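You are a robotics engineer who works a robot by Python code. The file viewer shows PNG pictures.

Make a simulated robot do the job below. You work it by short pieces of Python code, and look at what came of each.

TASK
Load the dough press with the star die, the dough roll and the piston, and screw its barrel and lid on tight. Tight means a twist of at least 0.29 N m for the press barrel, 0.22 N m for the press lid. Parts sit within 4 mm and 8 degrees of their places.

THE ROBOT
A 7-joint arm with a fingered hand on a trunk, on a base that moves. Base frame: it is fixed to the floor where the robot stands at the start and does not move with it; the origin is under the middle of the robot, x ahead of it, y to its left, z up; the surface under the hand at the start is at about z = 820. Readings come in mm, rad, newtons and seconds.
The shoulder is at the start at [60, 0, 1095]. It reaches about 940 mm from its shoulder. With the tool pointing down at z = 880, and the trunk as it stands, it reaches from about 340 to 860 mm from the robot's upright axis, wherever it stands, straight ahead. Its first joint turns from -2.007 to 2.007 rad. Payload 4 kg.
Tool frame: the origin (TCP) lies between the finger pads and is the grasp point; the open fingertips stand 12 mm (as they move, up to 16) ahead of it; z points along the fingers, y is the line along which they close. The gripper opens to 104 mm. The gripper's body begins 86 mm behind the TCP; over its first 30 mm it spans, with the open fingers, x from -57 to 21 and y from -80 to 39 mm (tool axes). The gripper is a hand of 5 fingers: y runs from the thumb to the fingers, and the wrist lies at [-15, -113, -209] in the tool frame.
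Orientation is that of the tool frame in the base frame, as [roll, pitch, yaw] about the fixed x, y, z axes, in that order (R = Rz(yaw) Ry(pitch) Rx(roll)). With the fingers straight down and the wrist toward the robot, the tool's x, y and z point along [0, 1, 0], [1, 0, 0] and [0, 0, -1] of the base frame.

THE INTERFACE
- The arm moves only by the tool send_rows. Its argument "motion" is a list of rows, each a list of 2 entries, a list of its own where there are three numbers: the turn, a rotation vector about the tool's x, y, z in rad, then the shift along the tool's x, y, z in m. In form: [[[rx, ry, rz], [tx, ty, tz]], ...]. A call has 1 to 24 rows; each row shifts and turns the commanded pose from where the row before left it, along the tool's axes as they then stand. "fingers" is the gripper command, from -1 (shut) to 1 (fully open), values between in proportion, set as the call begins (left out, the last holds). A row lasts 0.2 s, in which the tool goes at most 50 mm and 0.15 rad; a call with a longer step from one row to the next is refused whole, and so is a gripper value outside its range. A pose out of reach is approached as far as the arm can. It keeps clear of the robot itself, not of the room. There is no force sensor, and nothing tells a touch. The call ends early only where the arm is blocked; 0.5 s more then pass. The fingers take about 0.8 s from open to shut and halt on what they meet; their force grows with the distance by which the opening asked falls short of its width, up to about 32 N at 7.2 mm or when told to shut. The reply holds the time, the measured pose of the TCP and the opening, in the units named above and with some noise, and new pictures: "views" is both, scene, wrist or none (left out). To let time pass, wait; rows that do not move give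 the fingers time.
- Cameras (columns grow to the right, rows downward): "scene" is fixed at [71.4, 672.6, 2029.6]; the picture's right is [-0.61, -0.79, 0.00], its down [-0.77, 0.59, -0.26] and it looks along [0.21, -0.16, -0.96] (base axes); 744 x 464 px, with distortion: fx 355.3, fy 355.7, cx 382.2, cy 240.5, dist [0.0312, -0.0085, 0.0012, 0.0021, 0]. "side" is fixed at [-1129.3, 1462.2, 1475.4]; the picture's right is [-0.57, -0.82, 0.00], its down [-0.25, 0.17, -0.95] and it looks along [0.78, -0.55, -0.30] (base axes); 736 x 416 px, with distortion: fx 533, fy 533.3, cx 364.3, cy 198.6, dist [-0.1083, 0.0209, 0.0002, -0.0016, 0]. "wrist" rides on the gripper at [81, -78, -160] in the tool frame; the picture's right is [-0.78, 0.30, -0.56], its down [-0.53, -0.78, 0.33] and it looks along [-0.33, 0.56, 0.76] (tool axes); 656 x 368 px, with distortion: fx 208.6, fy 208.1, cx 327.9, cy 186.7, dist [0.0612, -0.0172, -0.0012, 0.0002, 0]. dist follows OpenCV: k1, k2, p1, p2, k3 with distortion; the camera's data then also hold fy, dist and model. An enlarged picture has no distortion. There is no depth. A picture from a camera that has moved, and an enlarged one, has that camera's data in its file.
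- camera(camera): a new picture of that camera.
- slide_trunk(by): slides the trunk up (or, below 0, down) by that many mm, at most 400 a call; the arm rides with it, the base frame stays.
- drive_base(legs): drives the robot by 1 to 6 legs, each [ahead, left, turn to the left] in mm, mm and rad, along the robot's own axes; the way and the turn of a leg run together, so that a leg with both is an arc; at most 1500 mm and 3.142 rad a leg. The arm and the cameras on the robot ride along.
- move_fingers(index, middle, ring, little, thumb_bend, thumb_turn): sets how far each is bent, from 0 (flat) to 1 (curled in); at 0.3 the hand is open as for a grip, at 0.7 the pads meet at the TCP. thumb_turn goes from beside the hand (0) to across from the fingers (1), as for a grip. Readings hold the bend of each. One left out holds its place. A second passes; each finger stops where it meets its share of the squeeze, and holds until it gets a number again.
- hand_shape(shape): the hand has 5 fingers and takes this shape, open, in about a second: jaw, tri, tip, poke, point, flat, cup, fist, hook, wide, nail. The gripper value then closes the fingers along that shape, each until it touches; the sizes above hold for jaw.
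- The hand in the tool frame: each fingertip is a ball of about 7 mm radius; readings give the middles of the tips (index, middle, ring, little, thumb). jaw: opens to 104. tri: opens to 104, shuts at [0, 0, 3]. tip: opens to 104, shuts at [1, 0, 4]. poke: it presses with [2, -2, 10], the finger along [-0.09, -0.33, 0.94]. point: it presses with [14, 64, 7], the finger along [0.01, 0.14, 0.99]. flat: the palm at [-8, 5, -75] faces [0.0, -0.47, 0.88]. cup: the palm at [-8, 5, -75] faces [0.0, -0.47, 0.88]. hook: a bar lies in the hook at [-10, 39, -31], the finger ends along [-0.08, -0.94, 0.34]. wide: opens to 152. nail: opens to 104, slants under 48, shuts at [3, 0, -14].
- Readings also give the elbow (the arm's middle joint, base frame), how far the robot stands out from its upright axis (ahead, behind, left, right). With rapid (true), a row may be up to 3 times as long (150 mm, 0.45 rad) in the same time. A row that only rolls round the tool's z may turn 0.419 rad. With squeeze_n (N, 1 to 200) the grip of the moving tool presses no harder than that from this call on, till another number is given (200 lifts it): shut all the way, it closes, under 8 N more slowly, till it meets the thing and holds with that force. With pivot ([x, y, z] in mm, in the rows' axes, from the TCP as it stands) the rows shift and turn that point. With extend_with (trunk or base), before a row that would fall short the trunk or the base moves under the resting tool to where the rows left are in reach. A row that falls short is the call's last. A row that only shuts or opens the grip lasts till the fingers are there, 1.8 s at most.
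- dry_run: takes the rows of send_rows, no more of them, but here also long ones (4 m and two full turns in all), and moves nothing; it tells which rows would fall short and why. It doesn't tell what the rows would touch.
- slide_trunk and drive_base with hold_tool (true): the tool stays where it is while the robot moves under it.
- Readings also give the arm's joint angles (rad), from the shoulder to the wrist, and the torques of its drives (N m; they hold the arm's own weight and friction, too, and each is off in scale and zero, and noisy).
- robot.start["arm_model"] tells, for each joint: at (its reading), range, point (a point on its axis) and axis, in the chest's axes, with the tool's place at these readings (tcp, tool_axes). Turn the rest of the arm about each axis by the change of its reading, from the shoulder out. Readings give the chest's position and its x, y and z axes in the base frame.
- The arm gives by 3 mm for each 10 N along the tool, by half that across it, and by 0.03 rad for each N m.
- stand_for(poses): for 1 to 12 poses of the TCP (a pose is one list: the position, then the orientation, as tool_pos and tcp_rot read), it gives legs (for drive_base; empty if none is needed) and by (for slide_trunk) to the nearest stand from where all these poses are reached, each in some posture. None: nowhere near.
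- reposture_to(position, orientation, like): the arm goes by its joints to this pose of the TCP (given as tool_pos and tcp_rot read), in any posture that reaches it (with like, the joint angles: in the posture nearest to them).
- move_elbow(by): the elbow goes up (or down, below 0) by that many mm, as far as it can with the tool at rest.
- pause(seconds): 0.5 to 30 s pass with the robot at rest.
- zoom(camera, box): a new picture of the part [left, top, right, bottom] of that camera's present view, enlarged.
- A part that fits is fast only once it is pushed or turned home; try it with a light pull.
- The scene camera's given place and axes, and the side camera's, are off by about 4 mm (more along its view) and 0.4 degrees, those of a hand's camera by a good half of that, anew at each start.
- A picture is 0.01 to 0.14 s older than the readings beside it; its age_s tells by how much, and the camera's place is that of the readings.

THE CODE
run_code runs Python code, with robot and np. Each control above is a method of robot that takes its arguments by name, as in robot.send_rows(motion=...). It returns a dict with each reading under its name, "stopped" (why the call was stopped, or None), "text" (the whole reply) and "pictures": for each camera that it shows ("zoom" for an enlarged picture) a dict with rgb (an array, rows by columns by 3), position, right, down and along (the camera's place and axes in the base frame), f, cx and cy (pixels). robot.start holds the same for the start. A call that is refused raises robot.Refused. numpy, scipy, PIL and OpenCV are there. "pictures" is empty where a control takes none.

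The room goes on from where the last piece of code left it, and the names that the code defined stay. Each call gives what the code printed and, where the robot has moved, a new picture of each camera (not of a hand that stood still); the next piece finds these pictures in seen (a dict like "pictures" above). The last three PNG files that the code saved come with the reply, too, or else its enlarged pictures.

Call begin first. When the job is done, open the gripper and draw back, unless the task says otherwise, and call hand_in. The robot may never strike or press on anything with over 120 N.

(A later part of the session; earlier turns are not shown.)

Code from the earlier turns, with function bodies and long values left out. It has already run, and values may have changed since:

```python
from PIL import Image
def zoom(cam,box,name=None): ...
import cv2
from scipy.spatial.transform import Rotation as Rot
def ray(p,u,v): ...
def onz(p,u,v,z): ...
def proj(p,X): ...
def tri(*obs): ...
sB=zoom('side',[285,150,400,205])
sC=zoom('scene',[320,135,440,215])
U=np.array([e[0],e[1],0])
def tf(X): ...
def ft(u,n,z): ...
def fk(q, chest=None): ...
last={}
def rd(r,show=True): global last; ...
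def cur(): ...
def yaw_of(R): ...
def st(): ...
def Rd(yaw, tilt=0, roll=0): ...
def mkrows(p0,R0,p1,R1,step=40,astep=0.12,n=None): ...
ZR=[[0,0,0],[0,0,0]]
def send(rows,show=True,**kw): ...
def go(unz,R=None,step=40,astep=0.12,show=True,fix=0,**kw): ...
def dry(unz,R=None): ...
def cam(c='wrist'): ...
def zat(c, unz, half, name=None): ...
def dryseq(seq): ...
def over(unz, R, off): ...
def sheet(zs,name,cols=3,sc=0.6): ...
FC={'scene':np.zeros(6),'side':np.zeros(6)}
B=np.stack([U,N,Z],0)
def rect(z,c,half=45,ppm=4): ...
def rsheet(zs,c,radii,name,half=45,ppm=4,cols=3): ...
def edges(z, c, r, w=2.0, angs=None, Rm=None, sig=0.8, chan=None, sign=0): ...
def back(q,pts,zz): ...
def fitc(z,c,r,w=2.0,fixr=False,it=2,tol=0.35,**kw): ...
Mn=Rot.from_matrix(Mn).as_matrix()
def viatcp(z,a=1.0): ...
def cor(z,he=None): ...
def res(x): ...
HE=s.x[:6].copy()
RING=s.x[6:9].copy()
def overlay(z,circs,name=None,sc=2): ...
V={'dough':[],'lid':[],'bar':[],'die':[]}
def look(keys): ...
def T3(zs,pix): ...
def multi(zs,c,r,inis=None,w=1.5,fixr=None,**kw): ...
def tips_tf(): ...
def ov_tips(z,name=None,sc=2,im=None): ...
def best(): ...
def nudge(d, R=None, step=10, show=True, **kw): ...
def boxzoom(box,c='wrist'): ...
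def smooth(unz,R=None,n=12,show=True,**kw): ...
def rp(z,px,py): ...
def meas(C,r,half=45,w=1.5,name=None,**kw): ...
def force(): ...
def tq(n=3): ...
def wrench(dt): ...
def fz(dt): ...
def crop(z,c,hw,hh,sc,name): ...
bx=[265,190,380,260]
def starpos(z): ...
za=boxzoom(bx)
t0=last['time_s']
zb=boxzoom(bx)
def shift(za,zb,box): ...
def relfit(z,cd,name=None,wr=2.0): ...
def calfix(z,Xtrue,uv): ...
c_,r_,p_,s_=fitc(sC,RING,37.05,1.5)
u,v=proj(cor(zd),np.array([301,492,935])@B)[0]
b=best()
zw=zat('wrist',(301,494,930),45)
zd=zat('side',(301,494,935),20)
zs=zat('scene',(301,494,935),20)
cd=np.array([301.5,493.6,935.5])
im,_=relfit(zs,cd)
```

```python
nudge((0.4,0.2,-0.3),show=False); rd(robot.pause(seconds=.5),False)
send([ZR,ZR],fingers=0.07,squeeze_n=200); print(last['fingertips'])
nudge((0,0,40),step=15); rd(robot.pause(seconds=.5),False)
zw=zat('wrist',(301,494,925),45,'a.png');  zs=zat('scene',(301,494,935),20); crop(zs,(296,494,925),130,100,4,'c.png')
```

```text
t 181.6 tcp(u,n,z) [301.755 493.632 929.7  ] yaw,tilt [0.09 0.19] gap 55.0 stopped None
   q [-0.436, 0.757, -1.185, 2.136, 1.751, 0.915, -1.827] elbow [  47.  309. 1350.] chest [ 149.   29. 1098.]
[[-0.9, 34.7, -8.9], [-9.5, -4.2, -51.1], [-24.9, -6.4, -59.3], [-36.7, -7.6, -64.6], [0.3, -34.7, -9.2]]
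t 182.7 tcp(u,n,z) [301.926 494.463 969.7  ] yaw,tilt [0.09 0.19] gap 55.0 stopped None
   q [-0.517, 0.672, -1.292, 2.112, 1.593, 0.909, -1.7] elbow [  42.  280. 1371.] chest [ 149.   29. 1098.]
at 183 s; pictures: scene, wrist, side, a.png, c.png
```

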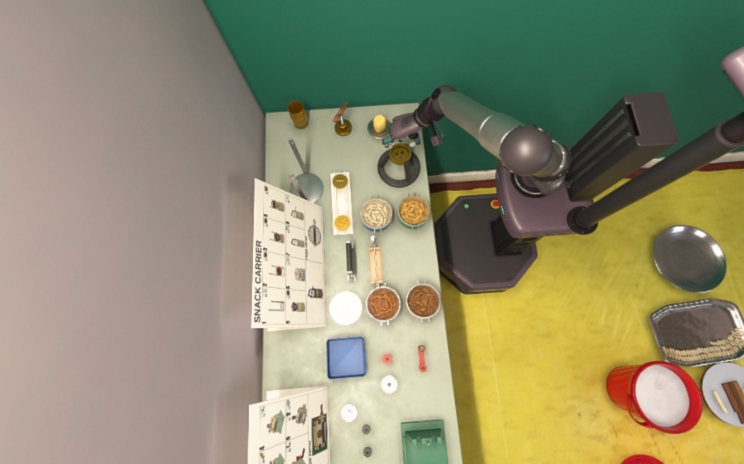

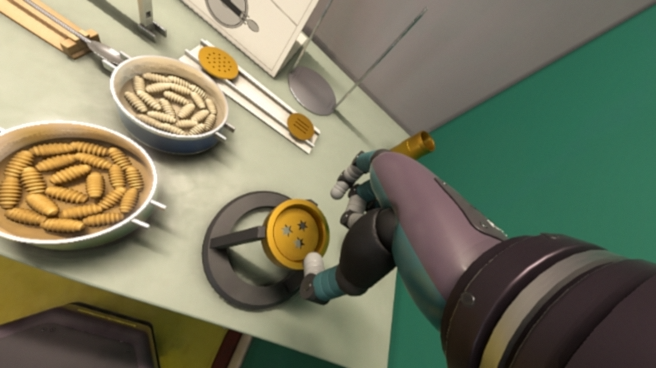

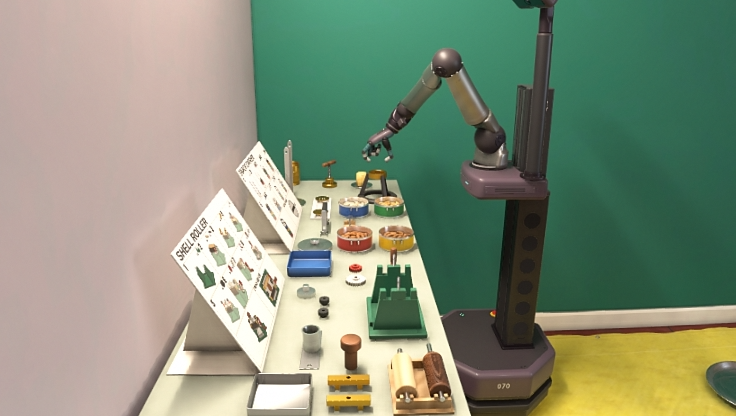

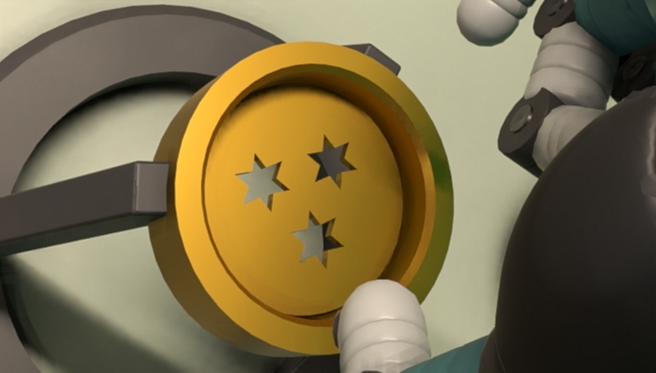

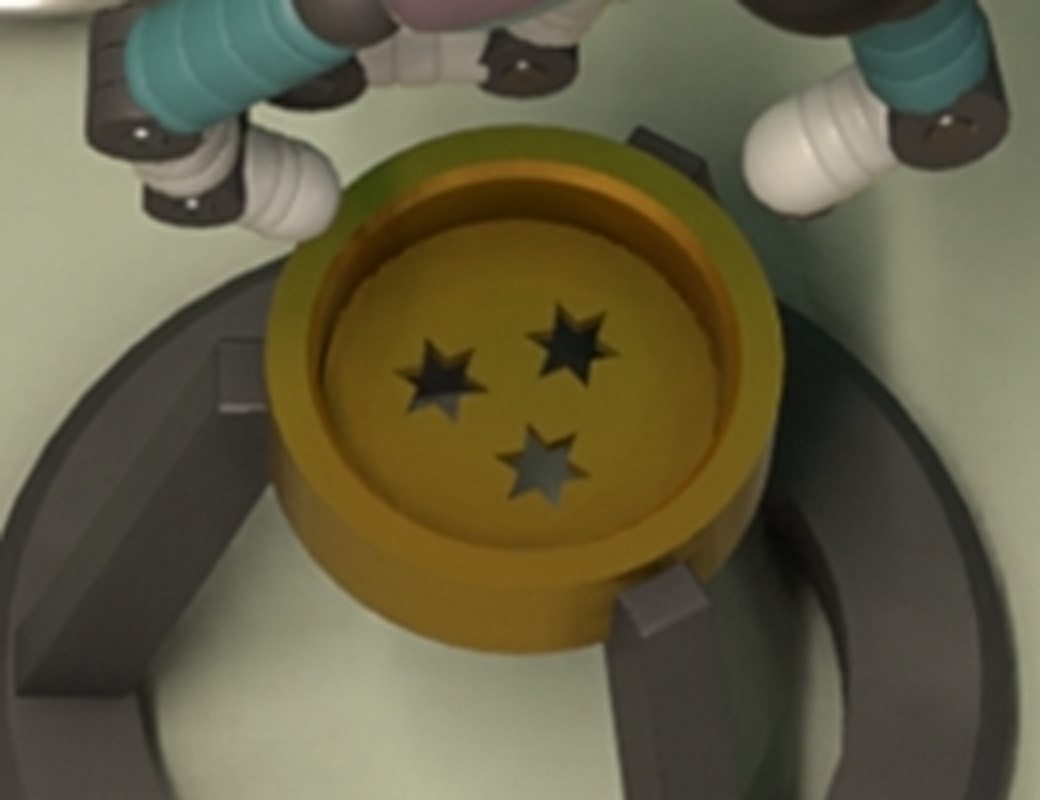

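```python
cr,rr,p1,s1=fitc(zw,RING,37.05,2,fixr=True); print(cr)
i1=overlay(zw,[(cr,37.05),((cr[0],cr[1],917.2),28.5)],sc=1.5)
cr,rr,p1,s1=fitc(zs,RING,37.05,2,fixr=True); print(cr)
i2=overlay(zs,[(cr,37.05),((cr[0],cr[1],917.2),28.5)],sc=3)[400:952,700:1684]
Image.fromarray(np.vstack([i1,i2])).save('a.png')
for zt in (918,): rsheet([V['bar'][i] for i in (0,1,2,4)],np.array([515,850,zt]),[26,28.5],'b.png',half=45,cols=2)
rsheet([V['dough'][i] for i in (0,3)]+[zs],np.array([468,554,884]),[20],'c.png',half=45,cols=3)
```

```text
[302.212 493.888 929.581]
[301.351 493.662 929.581]
at 183 s; pictures: a.png, b.png, c.png
```

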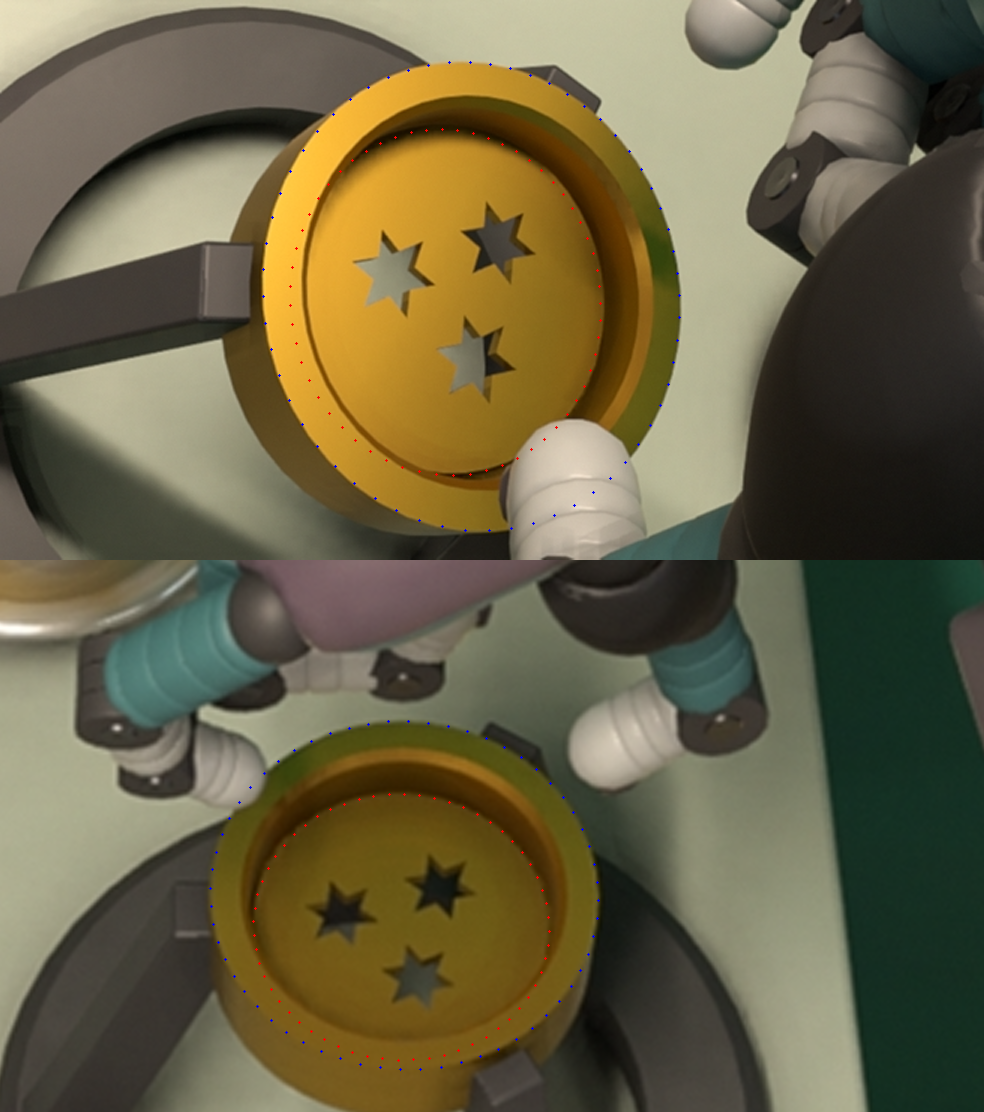

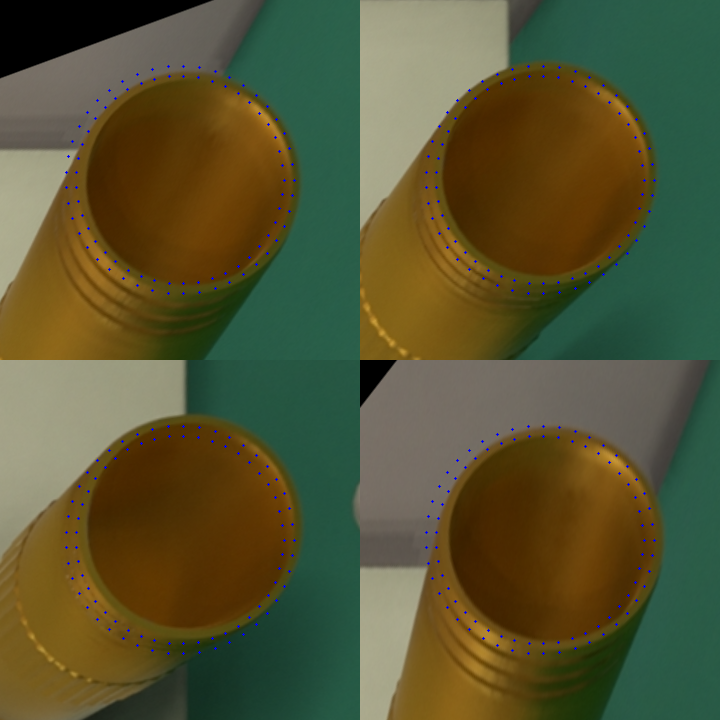

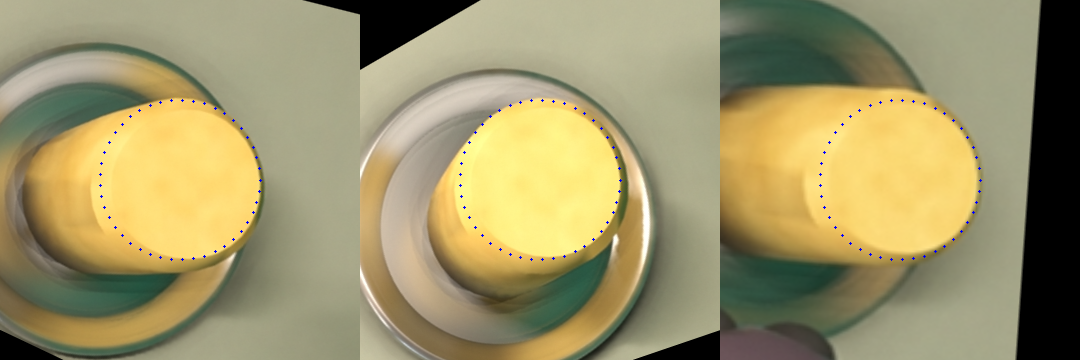

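```python
zb_=V['bar'][2]
for u,v in [(289/.8,6/.8),(318/.8,291/.8)]: print('edge',tf(onz(cor(zb_),u,v,820.5)))
zb_=V['lid'][1]
for u,v in [((820-524)/.8,2/.8),((945-524)/.8,280/.8)]: print('edge',tf(onz(cor(zb_),u,v,820.5)))
go((330,600,1030),Rd(0)); rd(robot.hand_shape(shape='tri'),False)
r=rd(robot.drive_base(legs=[[50,-60,0]]))
go((440,760,1000),Rd(-15)); rd(robot.pause(seconds=.5),False)
BAR=np.array([519,853.5,915.]); vb=[zat('wrist',BAR-[0,0,20],55)]
go((480,800,990),Rd(0,0,-20)); rd(robot.pause(seconds=.5),False); vb.append(zat('wrist',BAR-[0,0,20],55))
print(cur()[1].T@U, tf(cur()[1][:,2]))
rsheet(vb,BAR,[26,28.5],'a.png',cols=2)
```

```text
edge [573.589 976.926 820.5  ]
edge [573.272 784.654 820.5  ]
edge [572.992 785.368 820.5  ]
edge [575.887 583.239 820.5  ]
t 184.6 tcp(u,n,z) [ 329.094  599.836 1029.   ] yaw,tilt [0.09 0.07] gap 55.0 stopped None
   q [-0.393, 0.789, -1.264, 1.693, 1.447, 1.018, -1.333] elbow [  55.  320. 1343.] chest [ 149.   30. 1097.]
t 187.0 tcp(u,n,z) [ 387.223  650.28  1028.6  ] yaw,tilt [0.2  0.16] gap 103.1 stopped None
   q [-0.394, 0.787, -1.264, 1.695, 1.449, 1.016, -1.337] elbow [ 111.  367. 1347.] chest [ 208.   81. 1096.]
t 189.2 tcp(u,n,z) [ 440.317  759.936 1002.5  ] yaw,tilt [-14.75   0.07] gap 103.1 stopped None
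   q [-0.201, 1.066, -1.213, 1.278, 1.466, 0.944, -0.873] elbow [ 150.  440. 1261.] chest [ 208.   81. 1096.]
t 191.0 tcp(u,n,z) [481.137 798.483 990.   ] yaw,tilt [-0.27 19.94] gap 103.1 stopped None
   q [-0.148, 1.164, -1.203, 1.117, 1.429, 0.812, -1.147] elbow [ 161.  461. 1234.] chest [ 208.   82. 1097.]
[-0.94   0.004  0.341] [ 0.341 -0.004 -0.94 ]
at 192 s; pictures: scene, wrist, side, a.png
```

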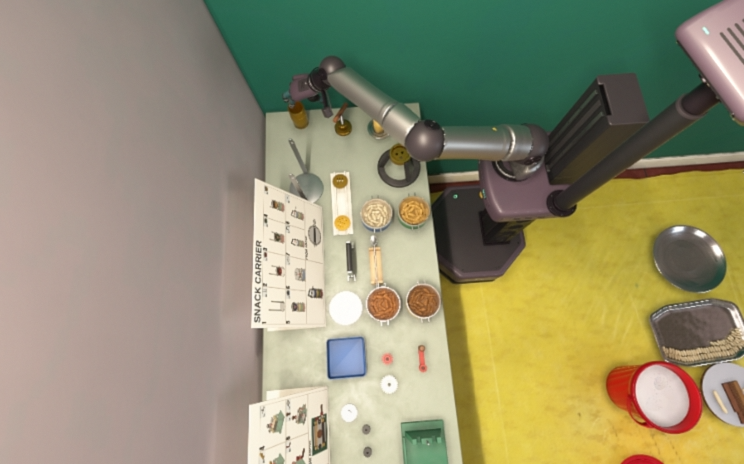

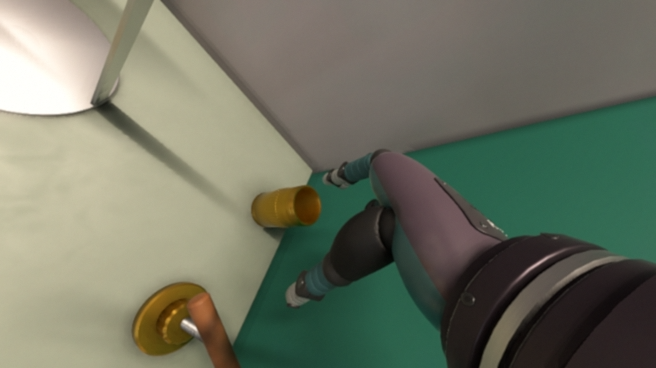

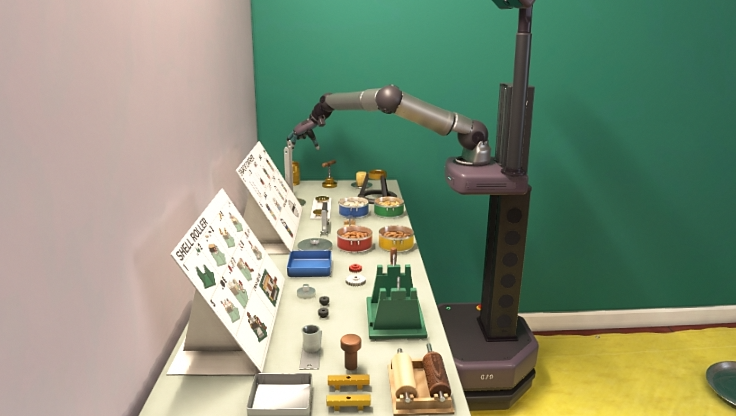

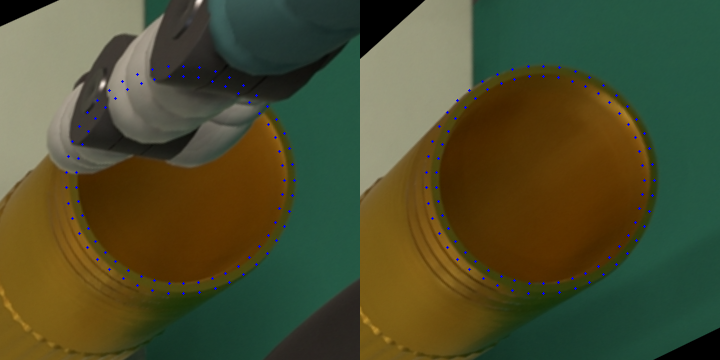

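```python
Rb=Rd(0,0,-20); BAR=np.array([519.5,853.5,915.])
send([ZR],show=False,fingers=0.7)
print(dry((519.5,853,897),Rb)['text'][:100])
go((510,853,945),Rb,step=25); rd(robot.pause(seconds=.5),False)
z=zat('wrist',BAR,50); c,r_,pts,sd=fitc(z,BAR,26,1.5); b=best(); print(c,r_,len(pts),sd,b)
overlay(z,[(c,r_)],'a.png',1.5)
T0=tq(1)
nudge(np.array([c[0],c[1]-.6,922])-b,Rb,step=10); 
b=best(); nudge(np.array([c[0],c[1]-.6,898])-b,Rb,step=8); print(fz(tq(1)-T0),best())
z=zat('wrist',BAR,60,'b.png'); zs=zat('scene',BAR,30,'c.png')
```

```text
every row is in reach
fingertips at the last pose, as now bent (base frame): [[926.0, 470.0, 888.0],
t 194.6 tcp(u,n,z) [508.865 853.791 942.6  ] yaw,tilt [ 0.1 20. ] gap 89.9 stopped None
   q [0.026, 1.337, -1.187, 0.778, 1.422, 0.805, -0.986] elbow [ 218.  481. 1176.] chest [ 208.   82. 1096.]
[518.498 854.818 915.   ] 26.1673736123225 112 0.08254920652519951 [508.908 853.554 943.357]
t 196.9 tcp(u,n,z) [518.603 854.465 923.9  ] yaw,tilt [-0.33 19.88] gap 89.9 stopped None
   q [0.056, 1.37, -1.168, 0.747, 1.424, 0.778, -0.983] elbow [ 228.  480. 1164.] chest [ 208.   82. 1096.]
t 198.2 tcp(u,n,z) [519.935 854.624 898.4  ] yaw,tilt [ 0.25 20.46] gap 89.9 stopped None
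   q [0.054, 1.405, -1.161, 0.754, 1.457, 0.745, -1.016] elbow [ 226.  484. 1149.] chest [ 209.   81. 1095.]
[ 0.484  0.905 -0.82 ] [519.76  853.503 898.053]
at 199 s; pictures: scene, wrist, side, a.png, b.png, c.png
```

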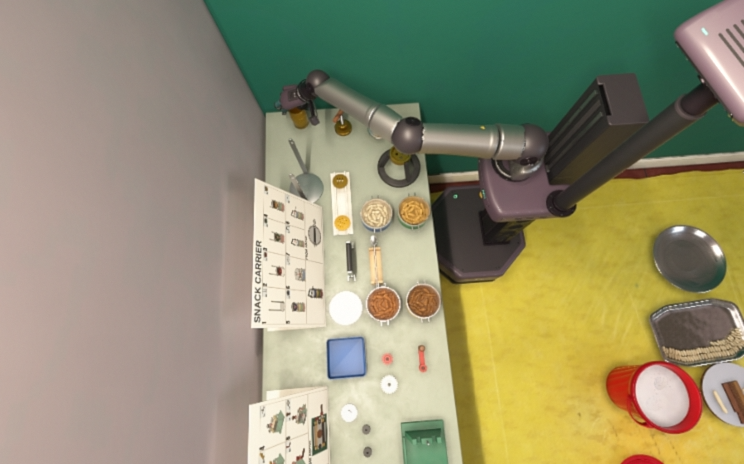

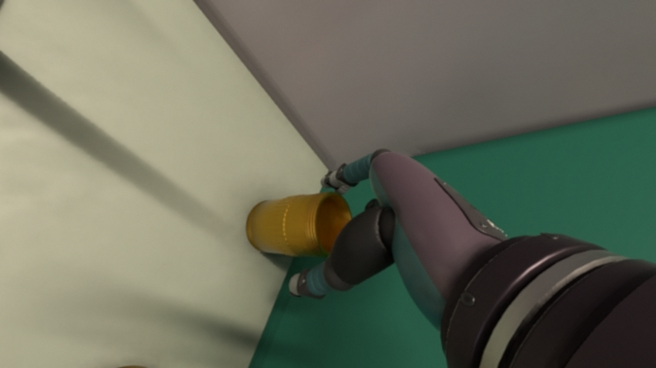

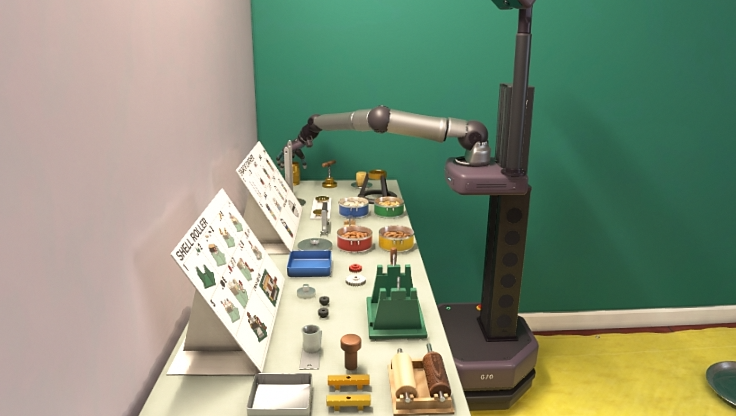

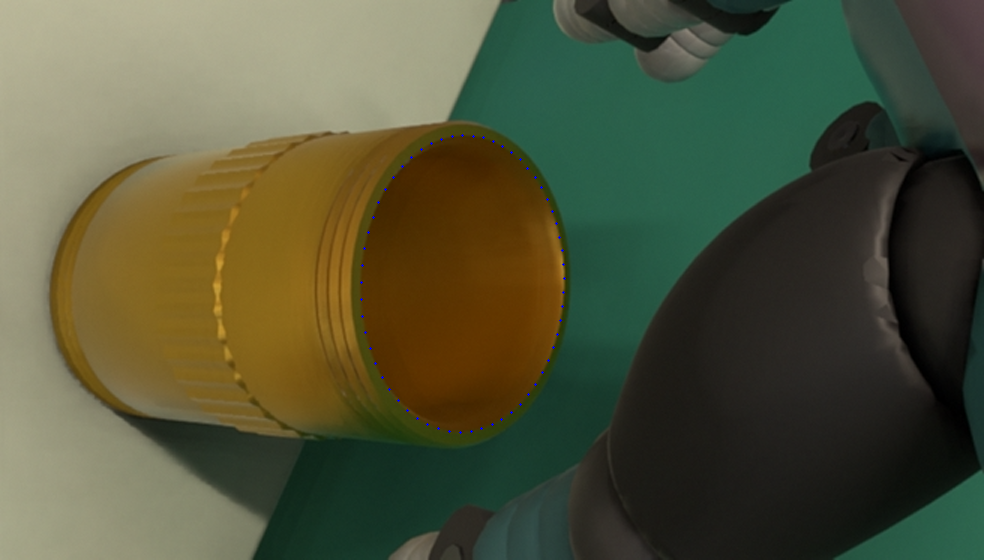

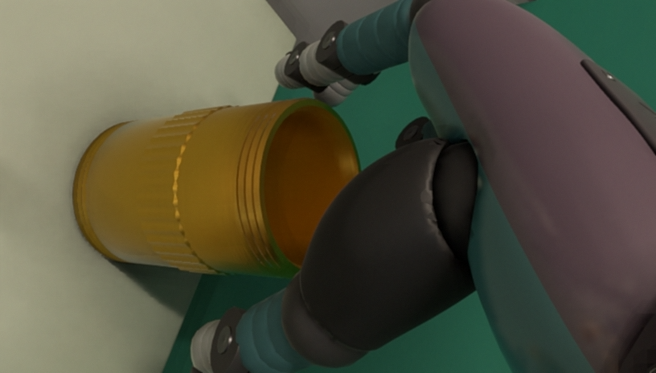

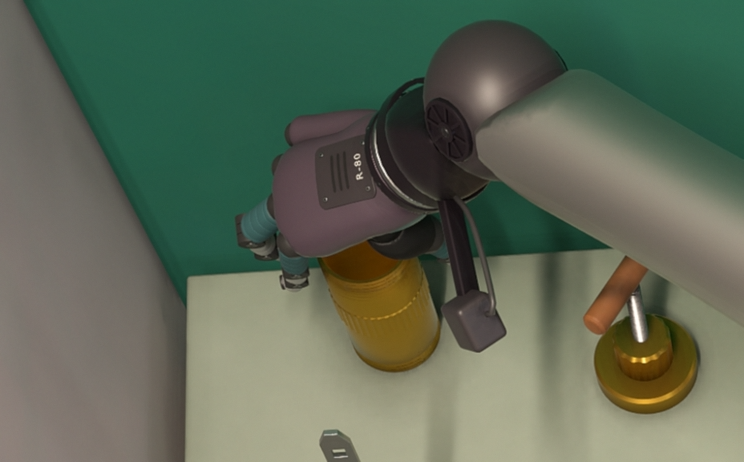

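```python
nudge((-1.5,0,0),show=False)
send([ZR],fingers=-1,squeeze_n=22); rd(robot.pause(seconds=.7),True); print(last['fingertips'])
T0=tq(1); bgrip=best(); print(bgrip)
z=zat('wrist',BAR-[0,0,30],60,'a.png')
nudge((-3,0,15),step=5); print(fz(tq(1)-T0),last['finger_gap'],last['fingertips'])
z=zat('wrist',BAR-[3,0,15],60,'b.png')
```

```text
t 201.6 tcp(u,n,z) [518.323 853.8   898.2  ] yaw,tilt [ 0.26 20.46] gap 59.6 stopped None
   q [0.051, 1.405, -1.161, 0.756, 1.454, 0.745, -1.012] elbow [ 227.  484. 1149.] chest [ 209.   81. 1095.]
t 202.3 tcp(u,n,z) [518.349 853.578 898.2  ] yaw,tilt [ 0.26 20.46] gap 59.5 stopped None
   q [0.051, 1.405, -1.161, 0.757, 1.454, 0.745, -1.014] elbow [ 227.  484. 1149.] chest [ 209.   81. 1095.]
[[8.1, 39.1, 8.2], [-8.9, 35.7, 3.9], [-25.0, -5.6, -64.7], [-37.5, -6.2, -71.1], [0.8, -29.8, 1.9]]
[518.193 854.243 898.053]
t 204.0 tcp(u,n,z) [515.912 854.367 913.   ] yaw,tilt [ 0.19 20.34] gap 59.5 stopped None
   q [0.042, 1.379, -1.164, 0.766, 1.438, 0.763, -1.005] elbow [ 222.  482. 1158.] chest [ 209.   81. 1095.]
[ 0.587 -1.063 -3.811] 59.5 [[8.1, 39.1, 8.2], [-8.9, 35.7, 3.9], [-25.0, -5.6, -64.7], [-37.5, -6.2, -71.1], [0.8, -29.8, 1.9]]
at 205 s; pictures: scene, wrist, side, a.png, b.png
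```

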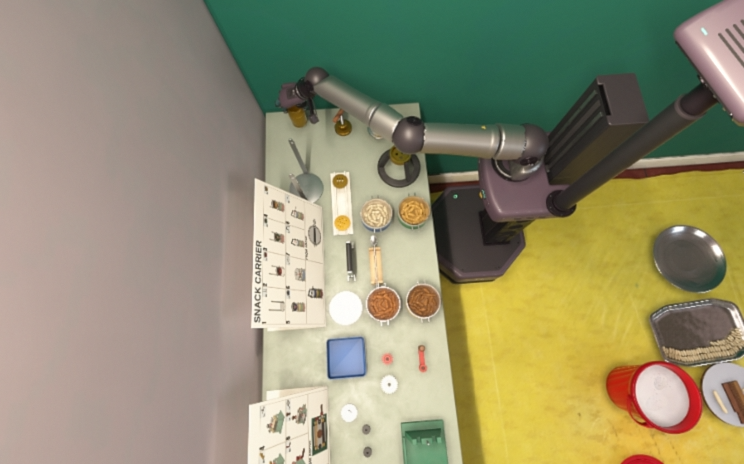

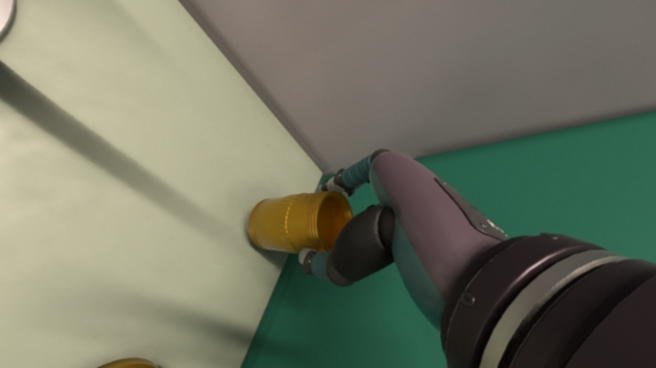

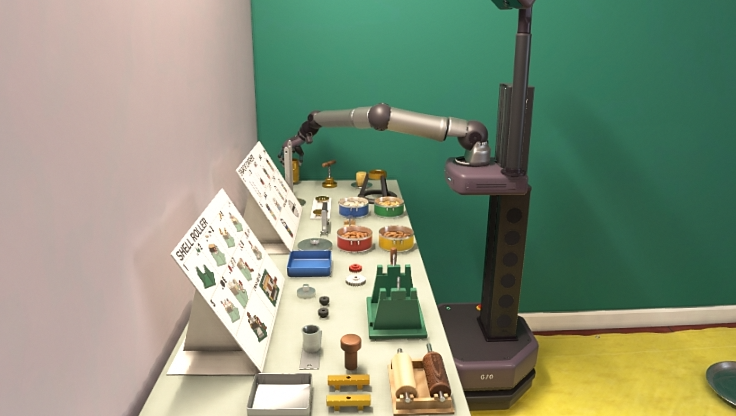

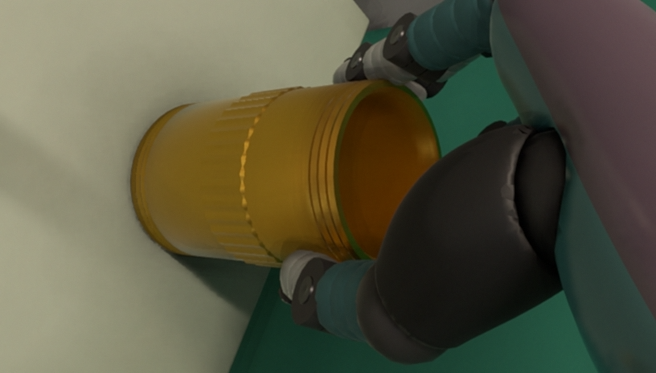

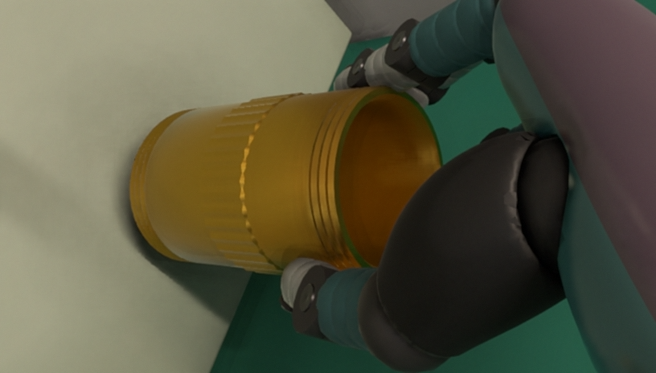

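```python
smooth((410,800,915),Rb,n=8,show=False); smooth((370,660,915),Rb,n=8); rd(robot.pause(seconds=.5),True); b=best(); print(b,last['fingertips'])
zw=zat('wrist',b-[0,0,30],60,'a.png'); zd=zat('side',b-[0,0,30],20); crop(zd,b-[0,0,25],130,110,4,'b.png'); zs=zat('scene',b-[0,0,30],20); crop(zs,b-[0,0,30],130,110,4,'c.png')
```

```text
t 209.6 tcp(u,n,z) [370.49  659.847 913.7  ] yaw,tilt [-0.26 20.  ] gap 58.9 stopped None
   q [-0.567, 1.007, -1.147, 1.857, 1.847, 0.576, -1.702] elbow [  49.  389. 1283.] chest [ 207.   82. 1098.]
t 210.1 tcp(u,n,z) [370.352 659.875 913.4  ] yaw,tilt [-0.26 20.  ] gap 58.9 stopped None
   q [-0.567, 1.009, -1.147, 1.857, 1.847, 0.576, -1.7] elbow [  49.  389. 1283.] chest [ 207.   82. 1098.]
[370.44  660.187 913.697] [[7.6, 38.8, 8.2], [-7.9, 33.9, 3.5], [-25.4, -4.0, -65.1], [-37.5, -6.2, -71.1], [2.7, -29.4, 3.0]]
at 210 s; pictures: scene, wrist, side, a.png, b.png, c.png
```

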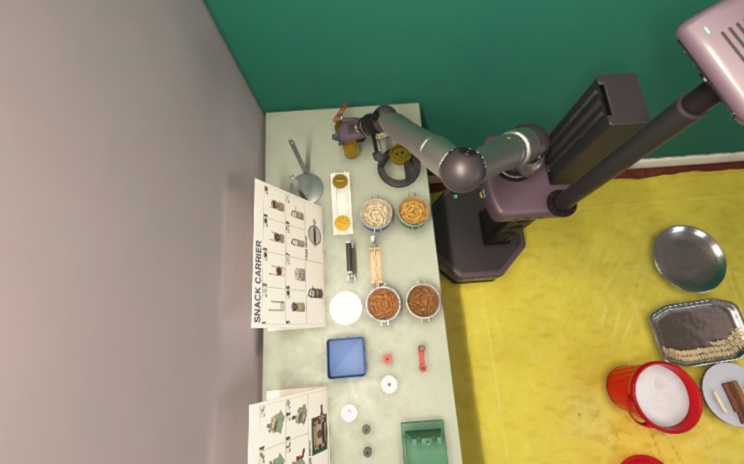

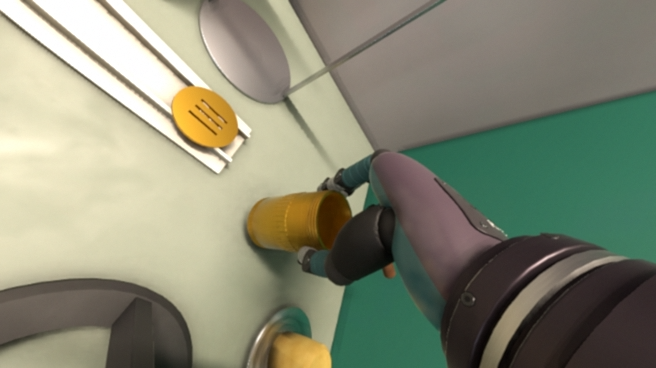

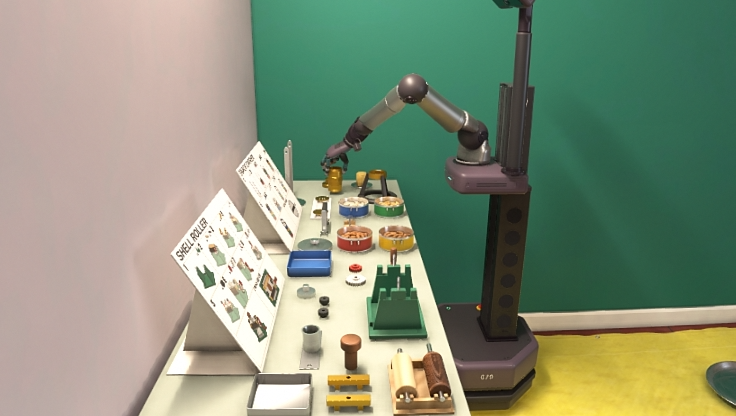

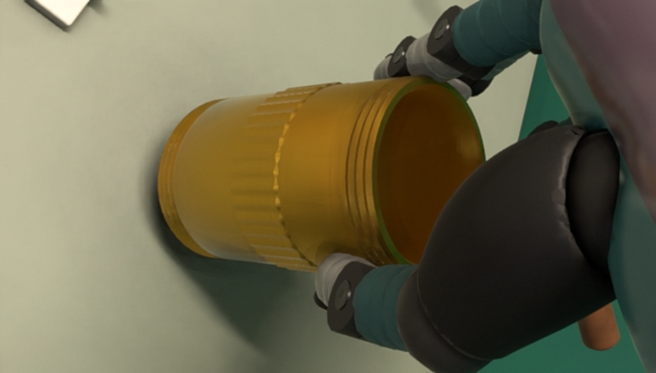

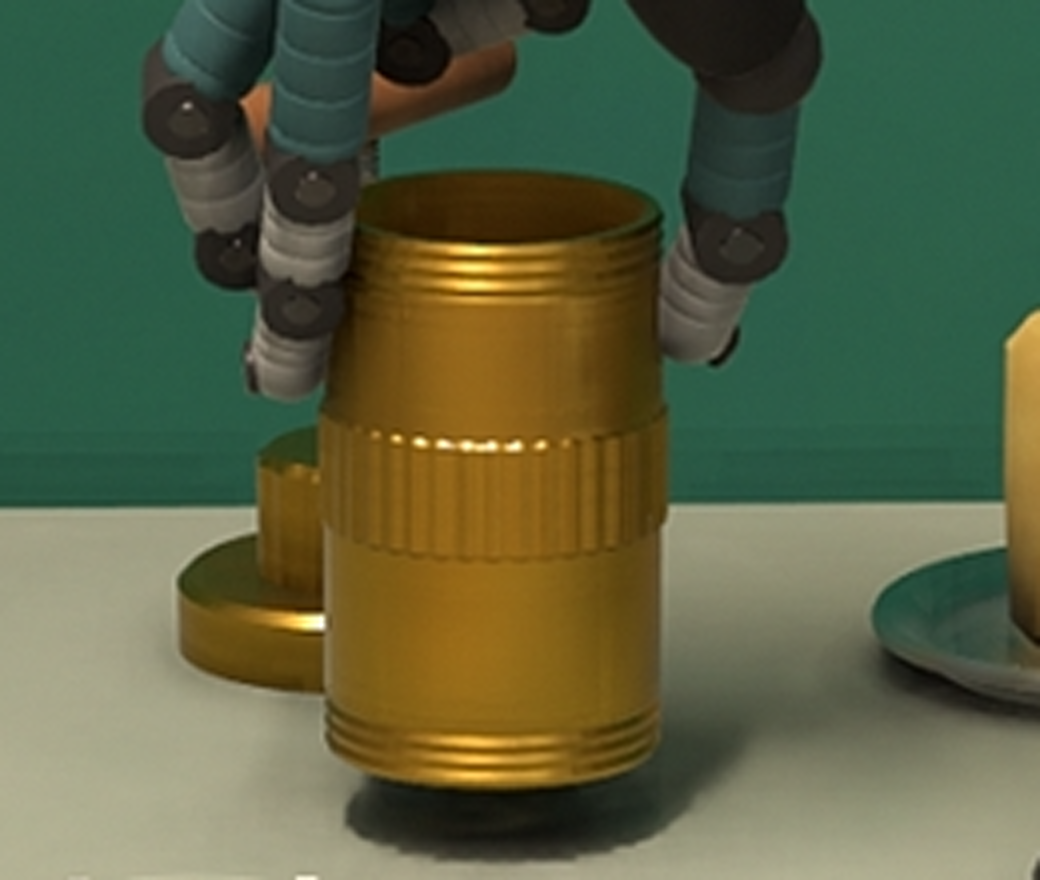

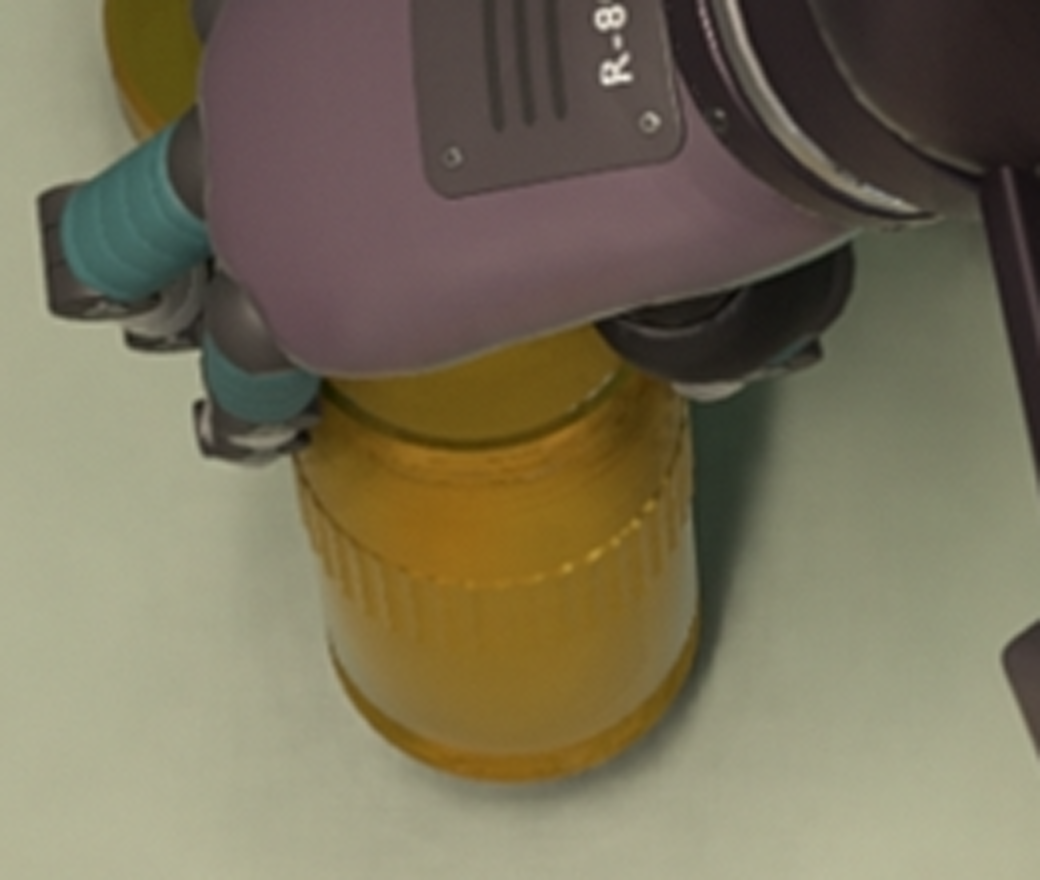

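```python
smooth((380,650,1035),Rb,n=8,show=False)
r=rd(robot.drive_base(legs=[[-50,55,0]]))
smooth((301.3,492,1024),Rb,n=8); rd(robot.pause(seconds=.5),True); b=best(); print(b,last['fingertips'])
def views3(C,half=60,names=('a.png','b.png','c.png'),hw=130,hh=110,sc=4):
    zw=zat('wrist',C,half,names[0]); zd=zat('side',C,20); crop(zd,C,hw,hh,sc,names[1]); zs=zat('scene',C,20); crop(zs,C,hw,hh,sc,names[2]); return zw,zd,zs
zw,zd,zs=views3((301,494,975),70,hw=150,hh=130,sc=3.5)
```

```text
t 213.5 tcp(u,n,z) [ 325.401  599.077 1036.4  ] yaw,tilt [ 0.23 20.05] gap 58.9 stopped None
   q [-0.672, 0.829, -1.405, 1.799, 1.396, 0.723, -1.386] elbow [  -8.  290. 1329.] chest [ 154.   31. 1096.]
t 216.3 tcp(u,n,z) [ 301.675  494.298 1024.8  ] yaw,tilt [ 0.23 20.05] gap 58.9 stopped None
   q [-0.977, 0.66, -1.613, 2.162, 1.428, 0.62, -1.595] elbow [ -26.  208. 1370.] chest [ 154.   31. 1096.]
t 216.8 tcp(u,n,z) [ 300.754  492.971 1024.6  ] yaw,tilt [ 0.23 20.05] gap 58.9 stopped None
   q [-0.977, 0.66, -1.613, 2.161, 1.426, 0.621, -1.593] elbow [ -26.  208. 1370.] chest [ 154.   31. 1096.]
[ 301.081  492.843 1025.119] [[9.1, 39.7, 7.8], [-9.6, 35.1, 4.2], [-25.4, -4.0, -65.1], [-37.5, -6.2, -71.1], [-0.3, -30.3, 2.6]]
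at 217 s; pictures: scene, wrist, side, a.png, b.png, c.png
```

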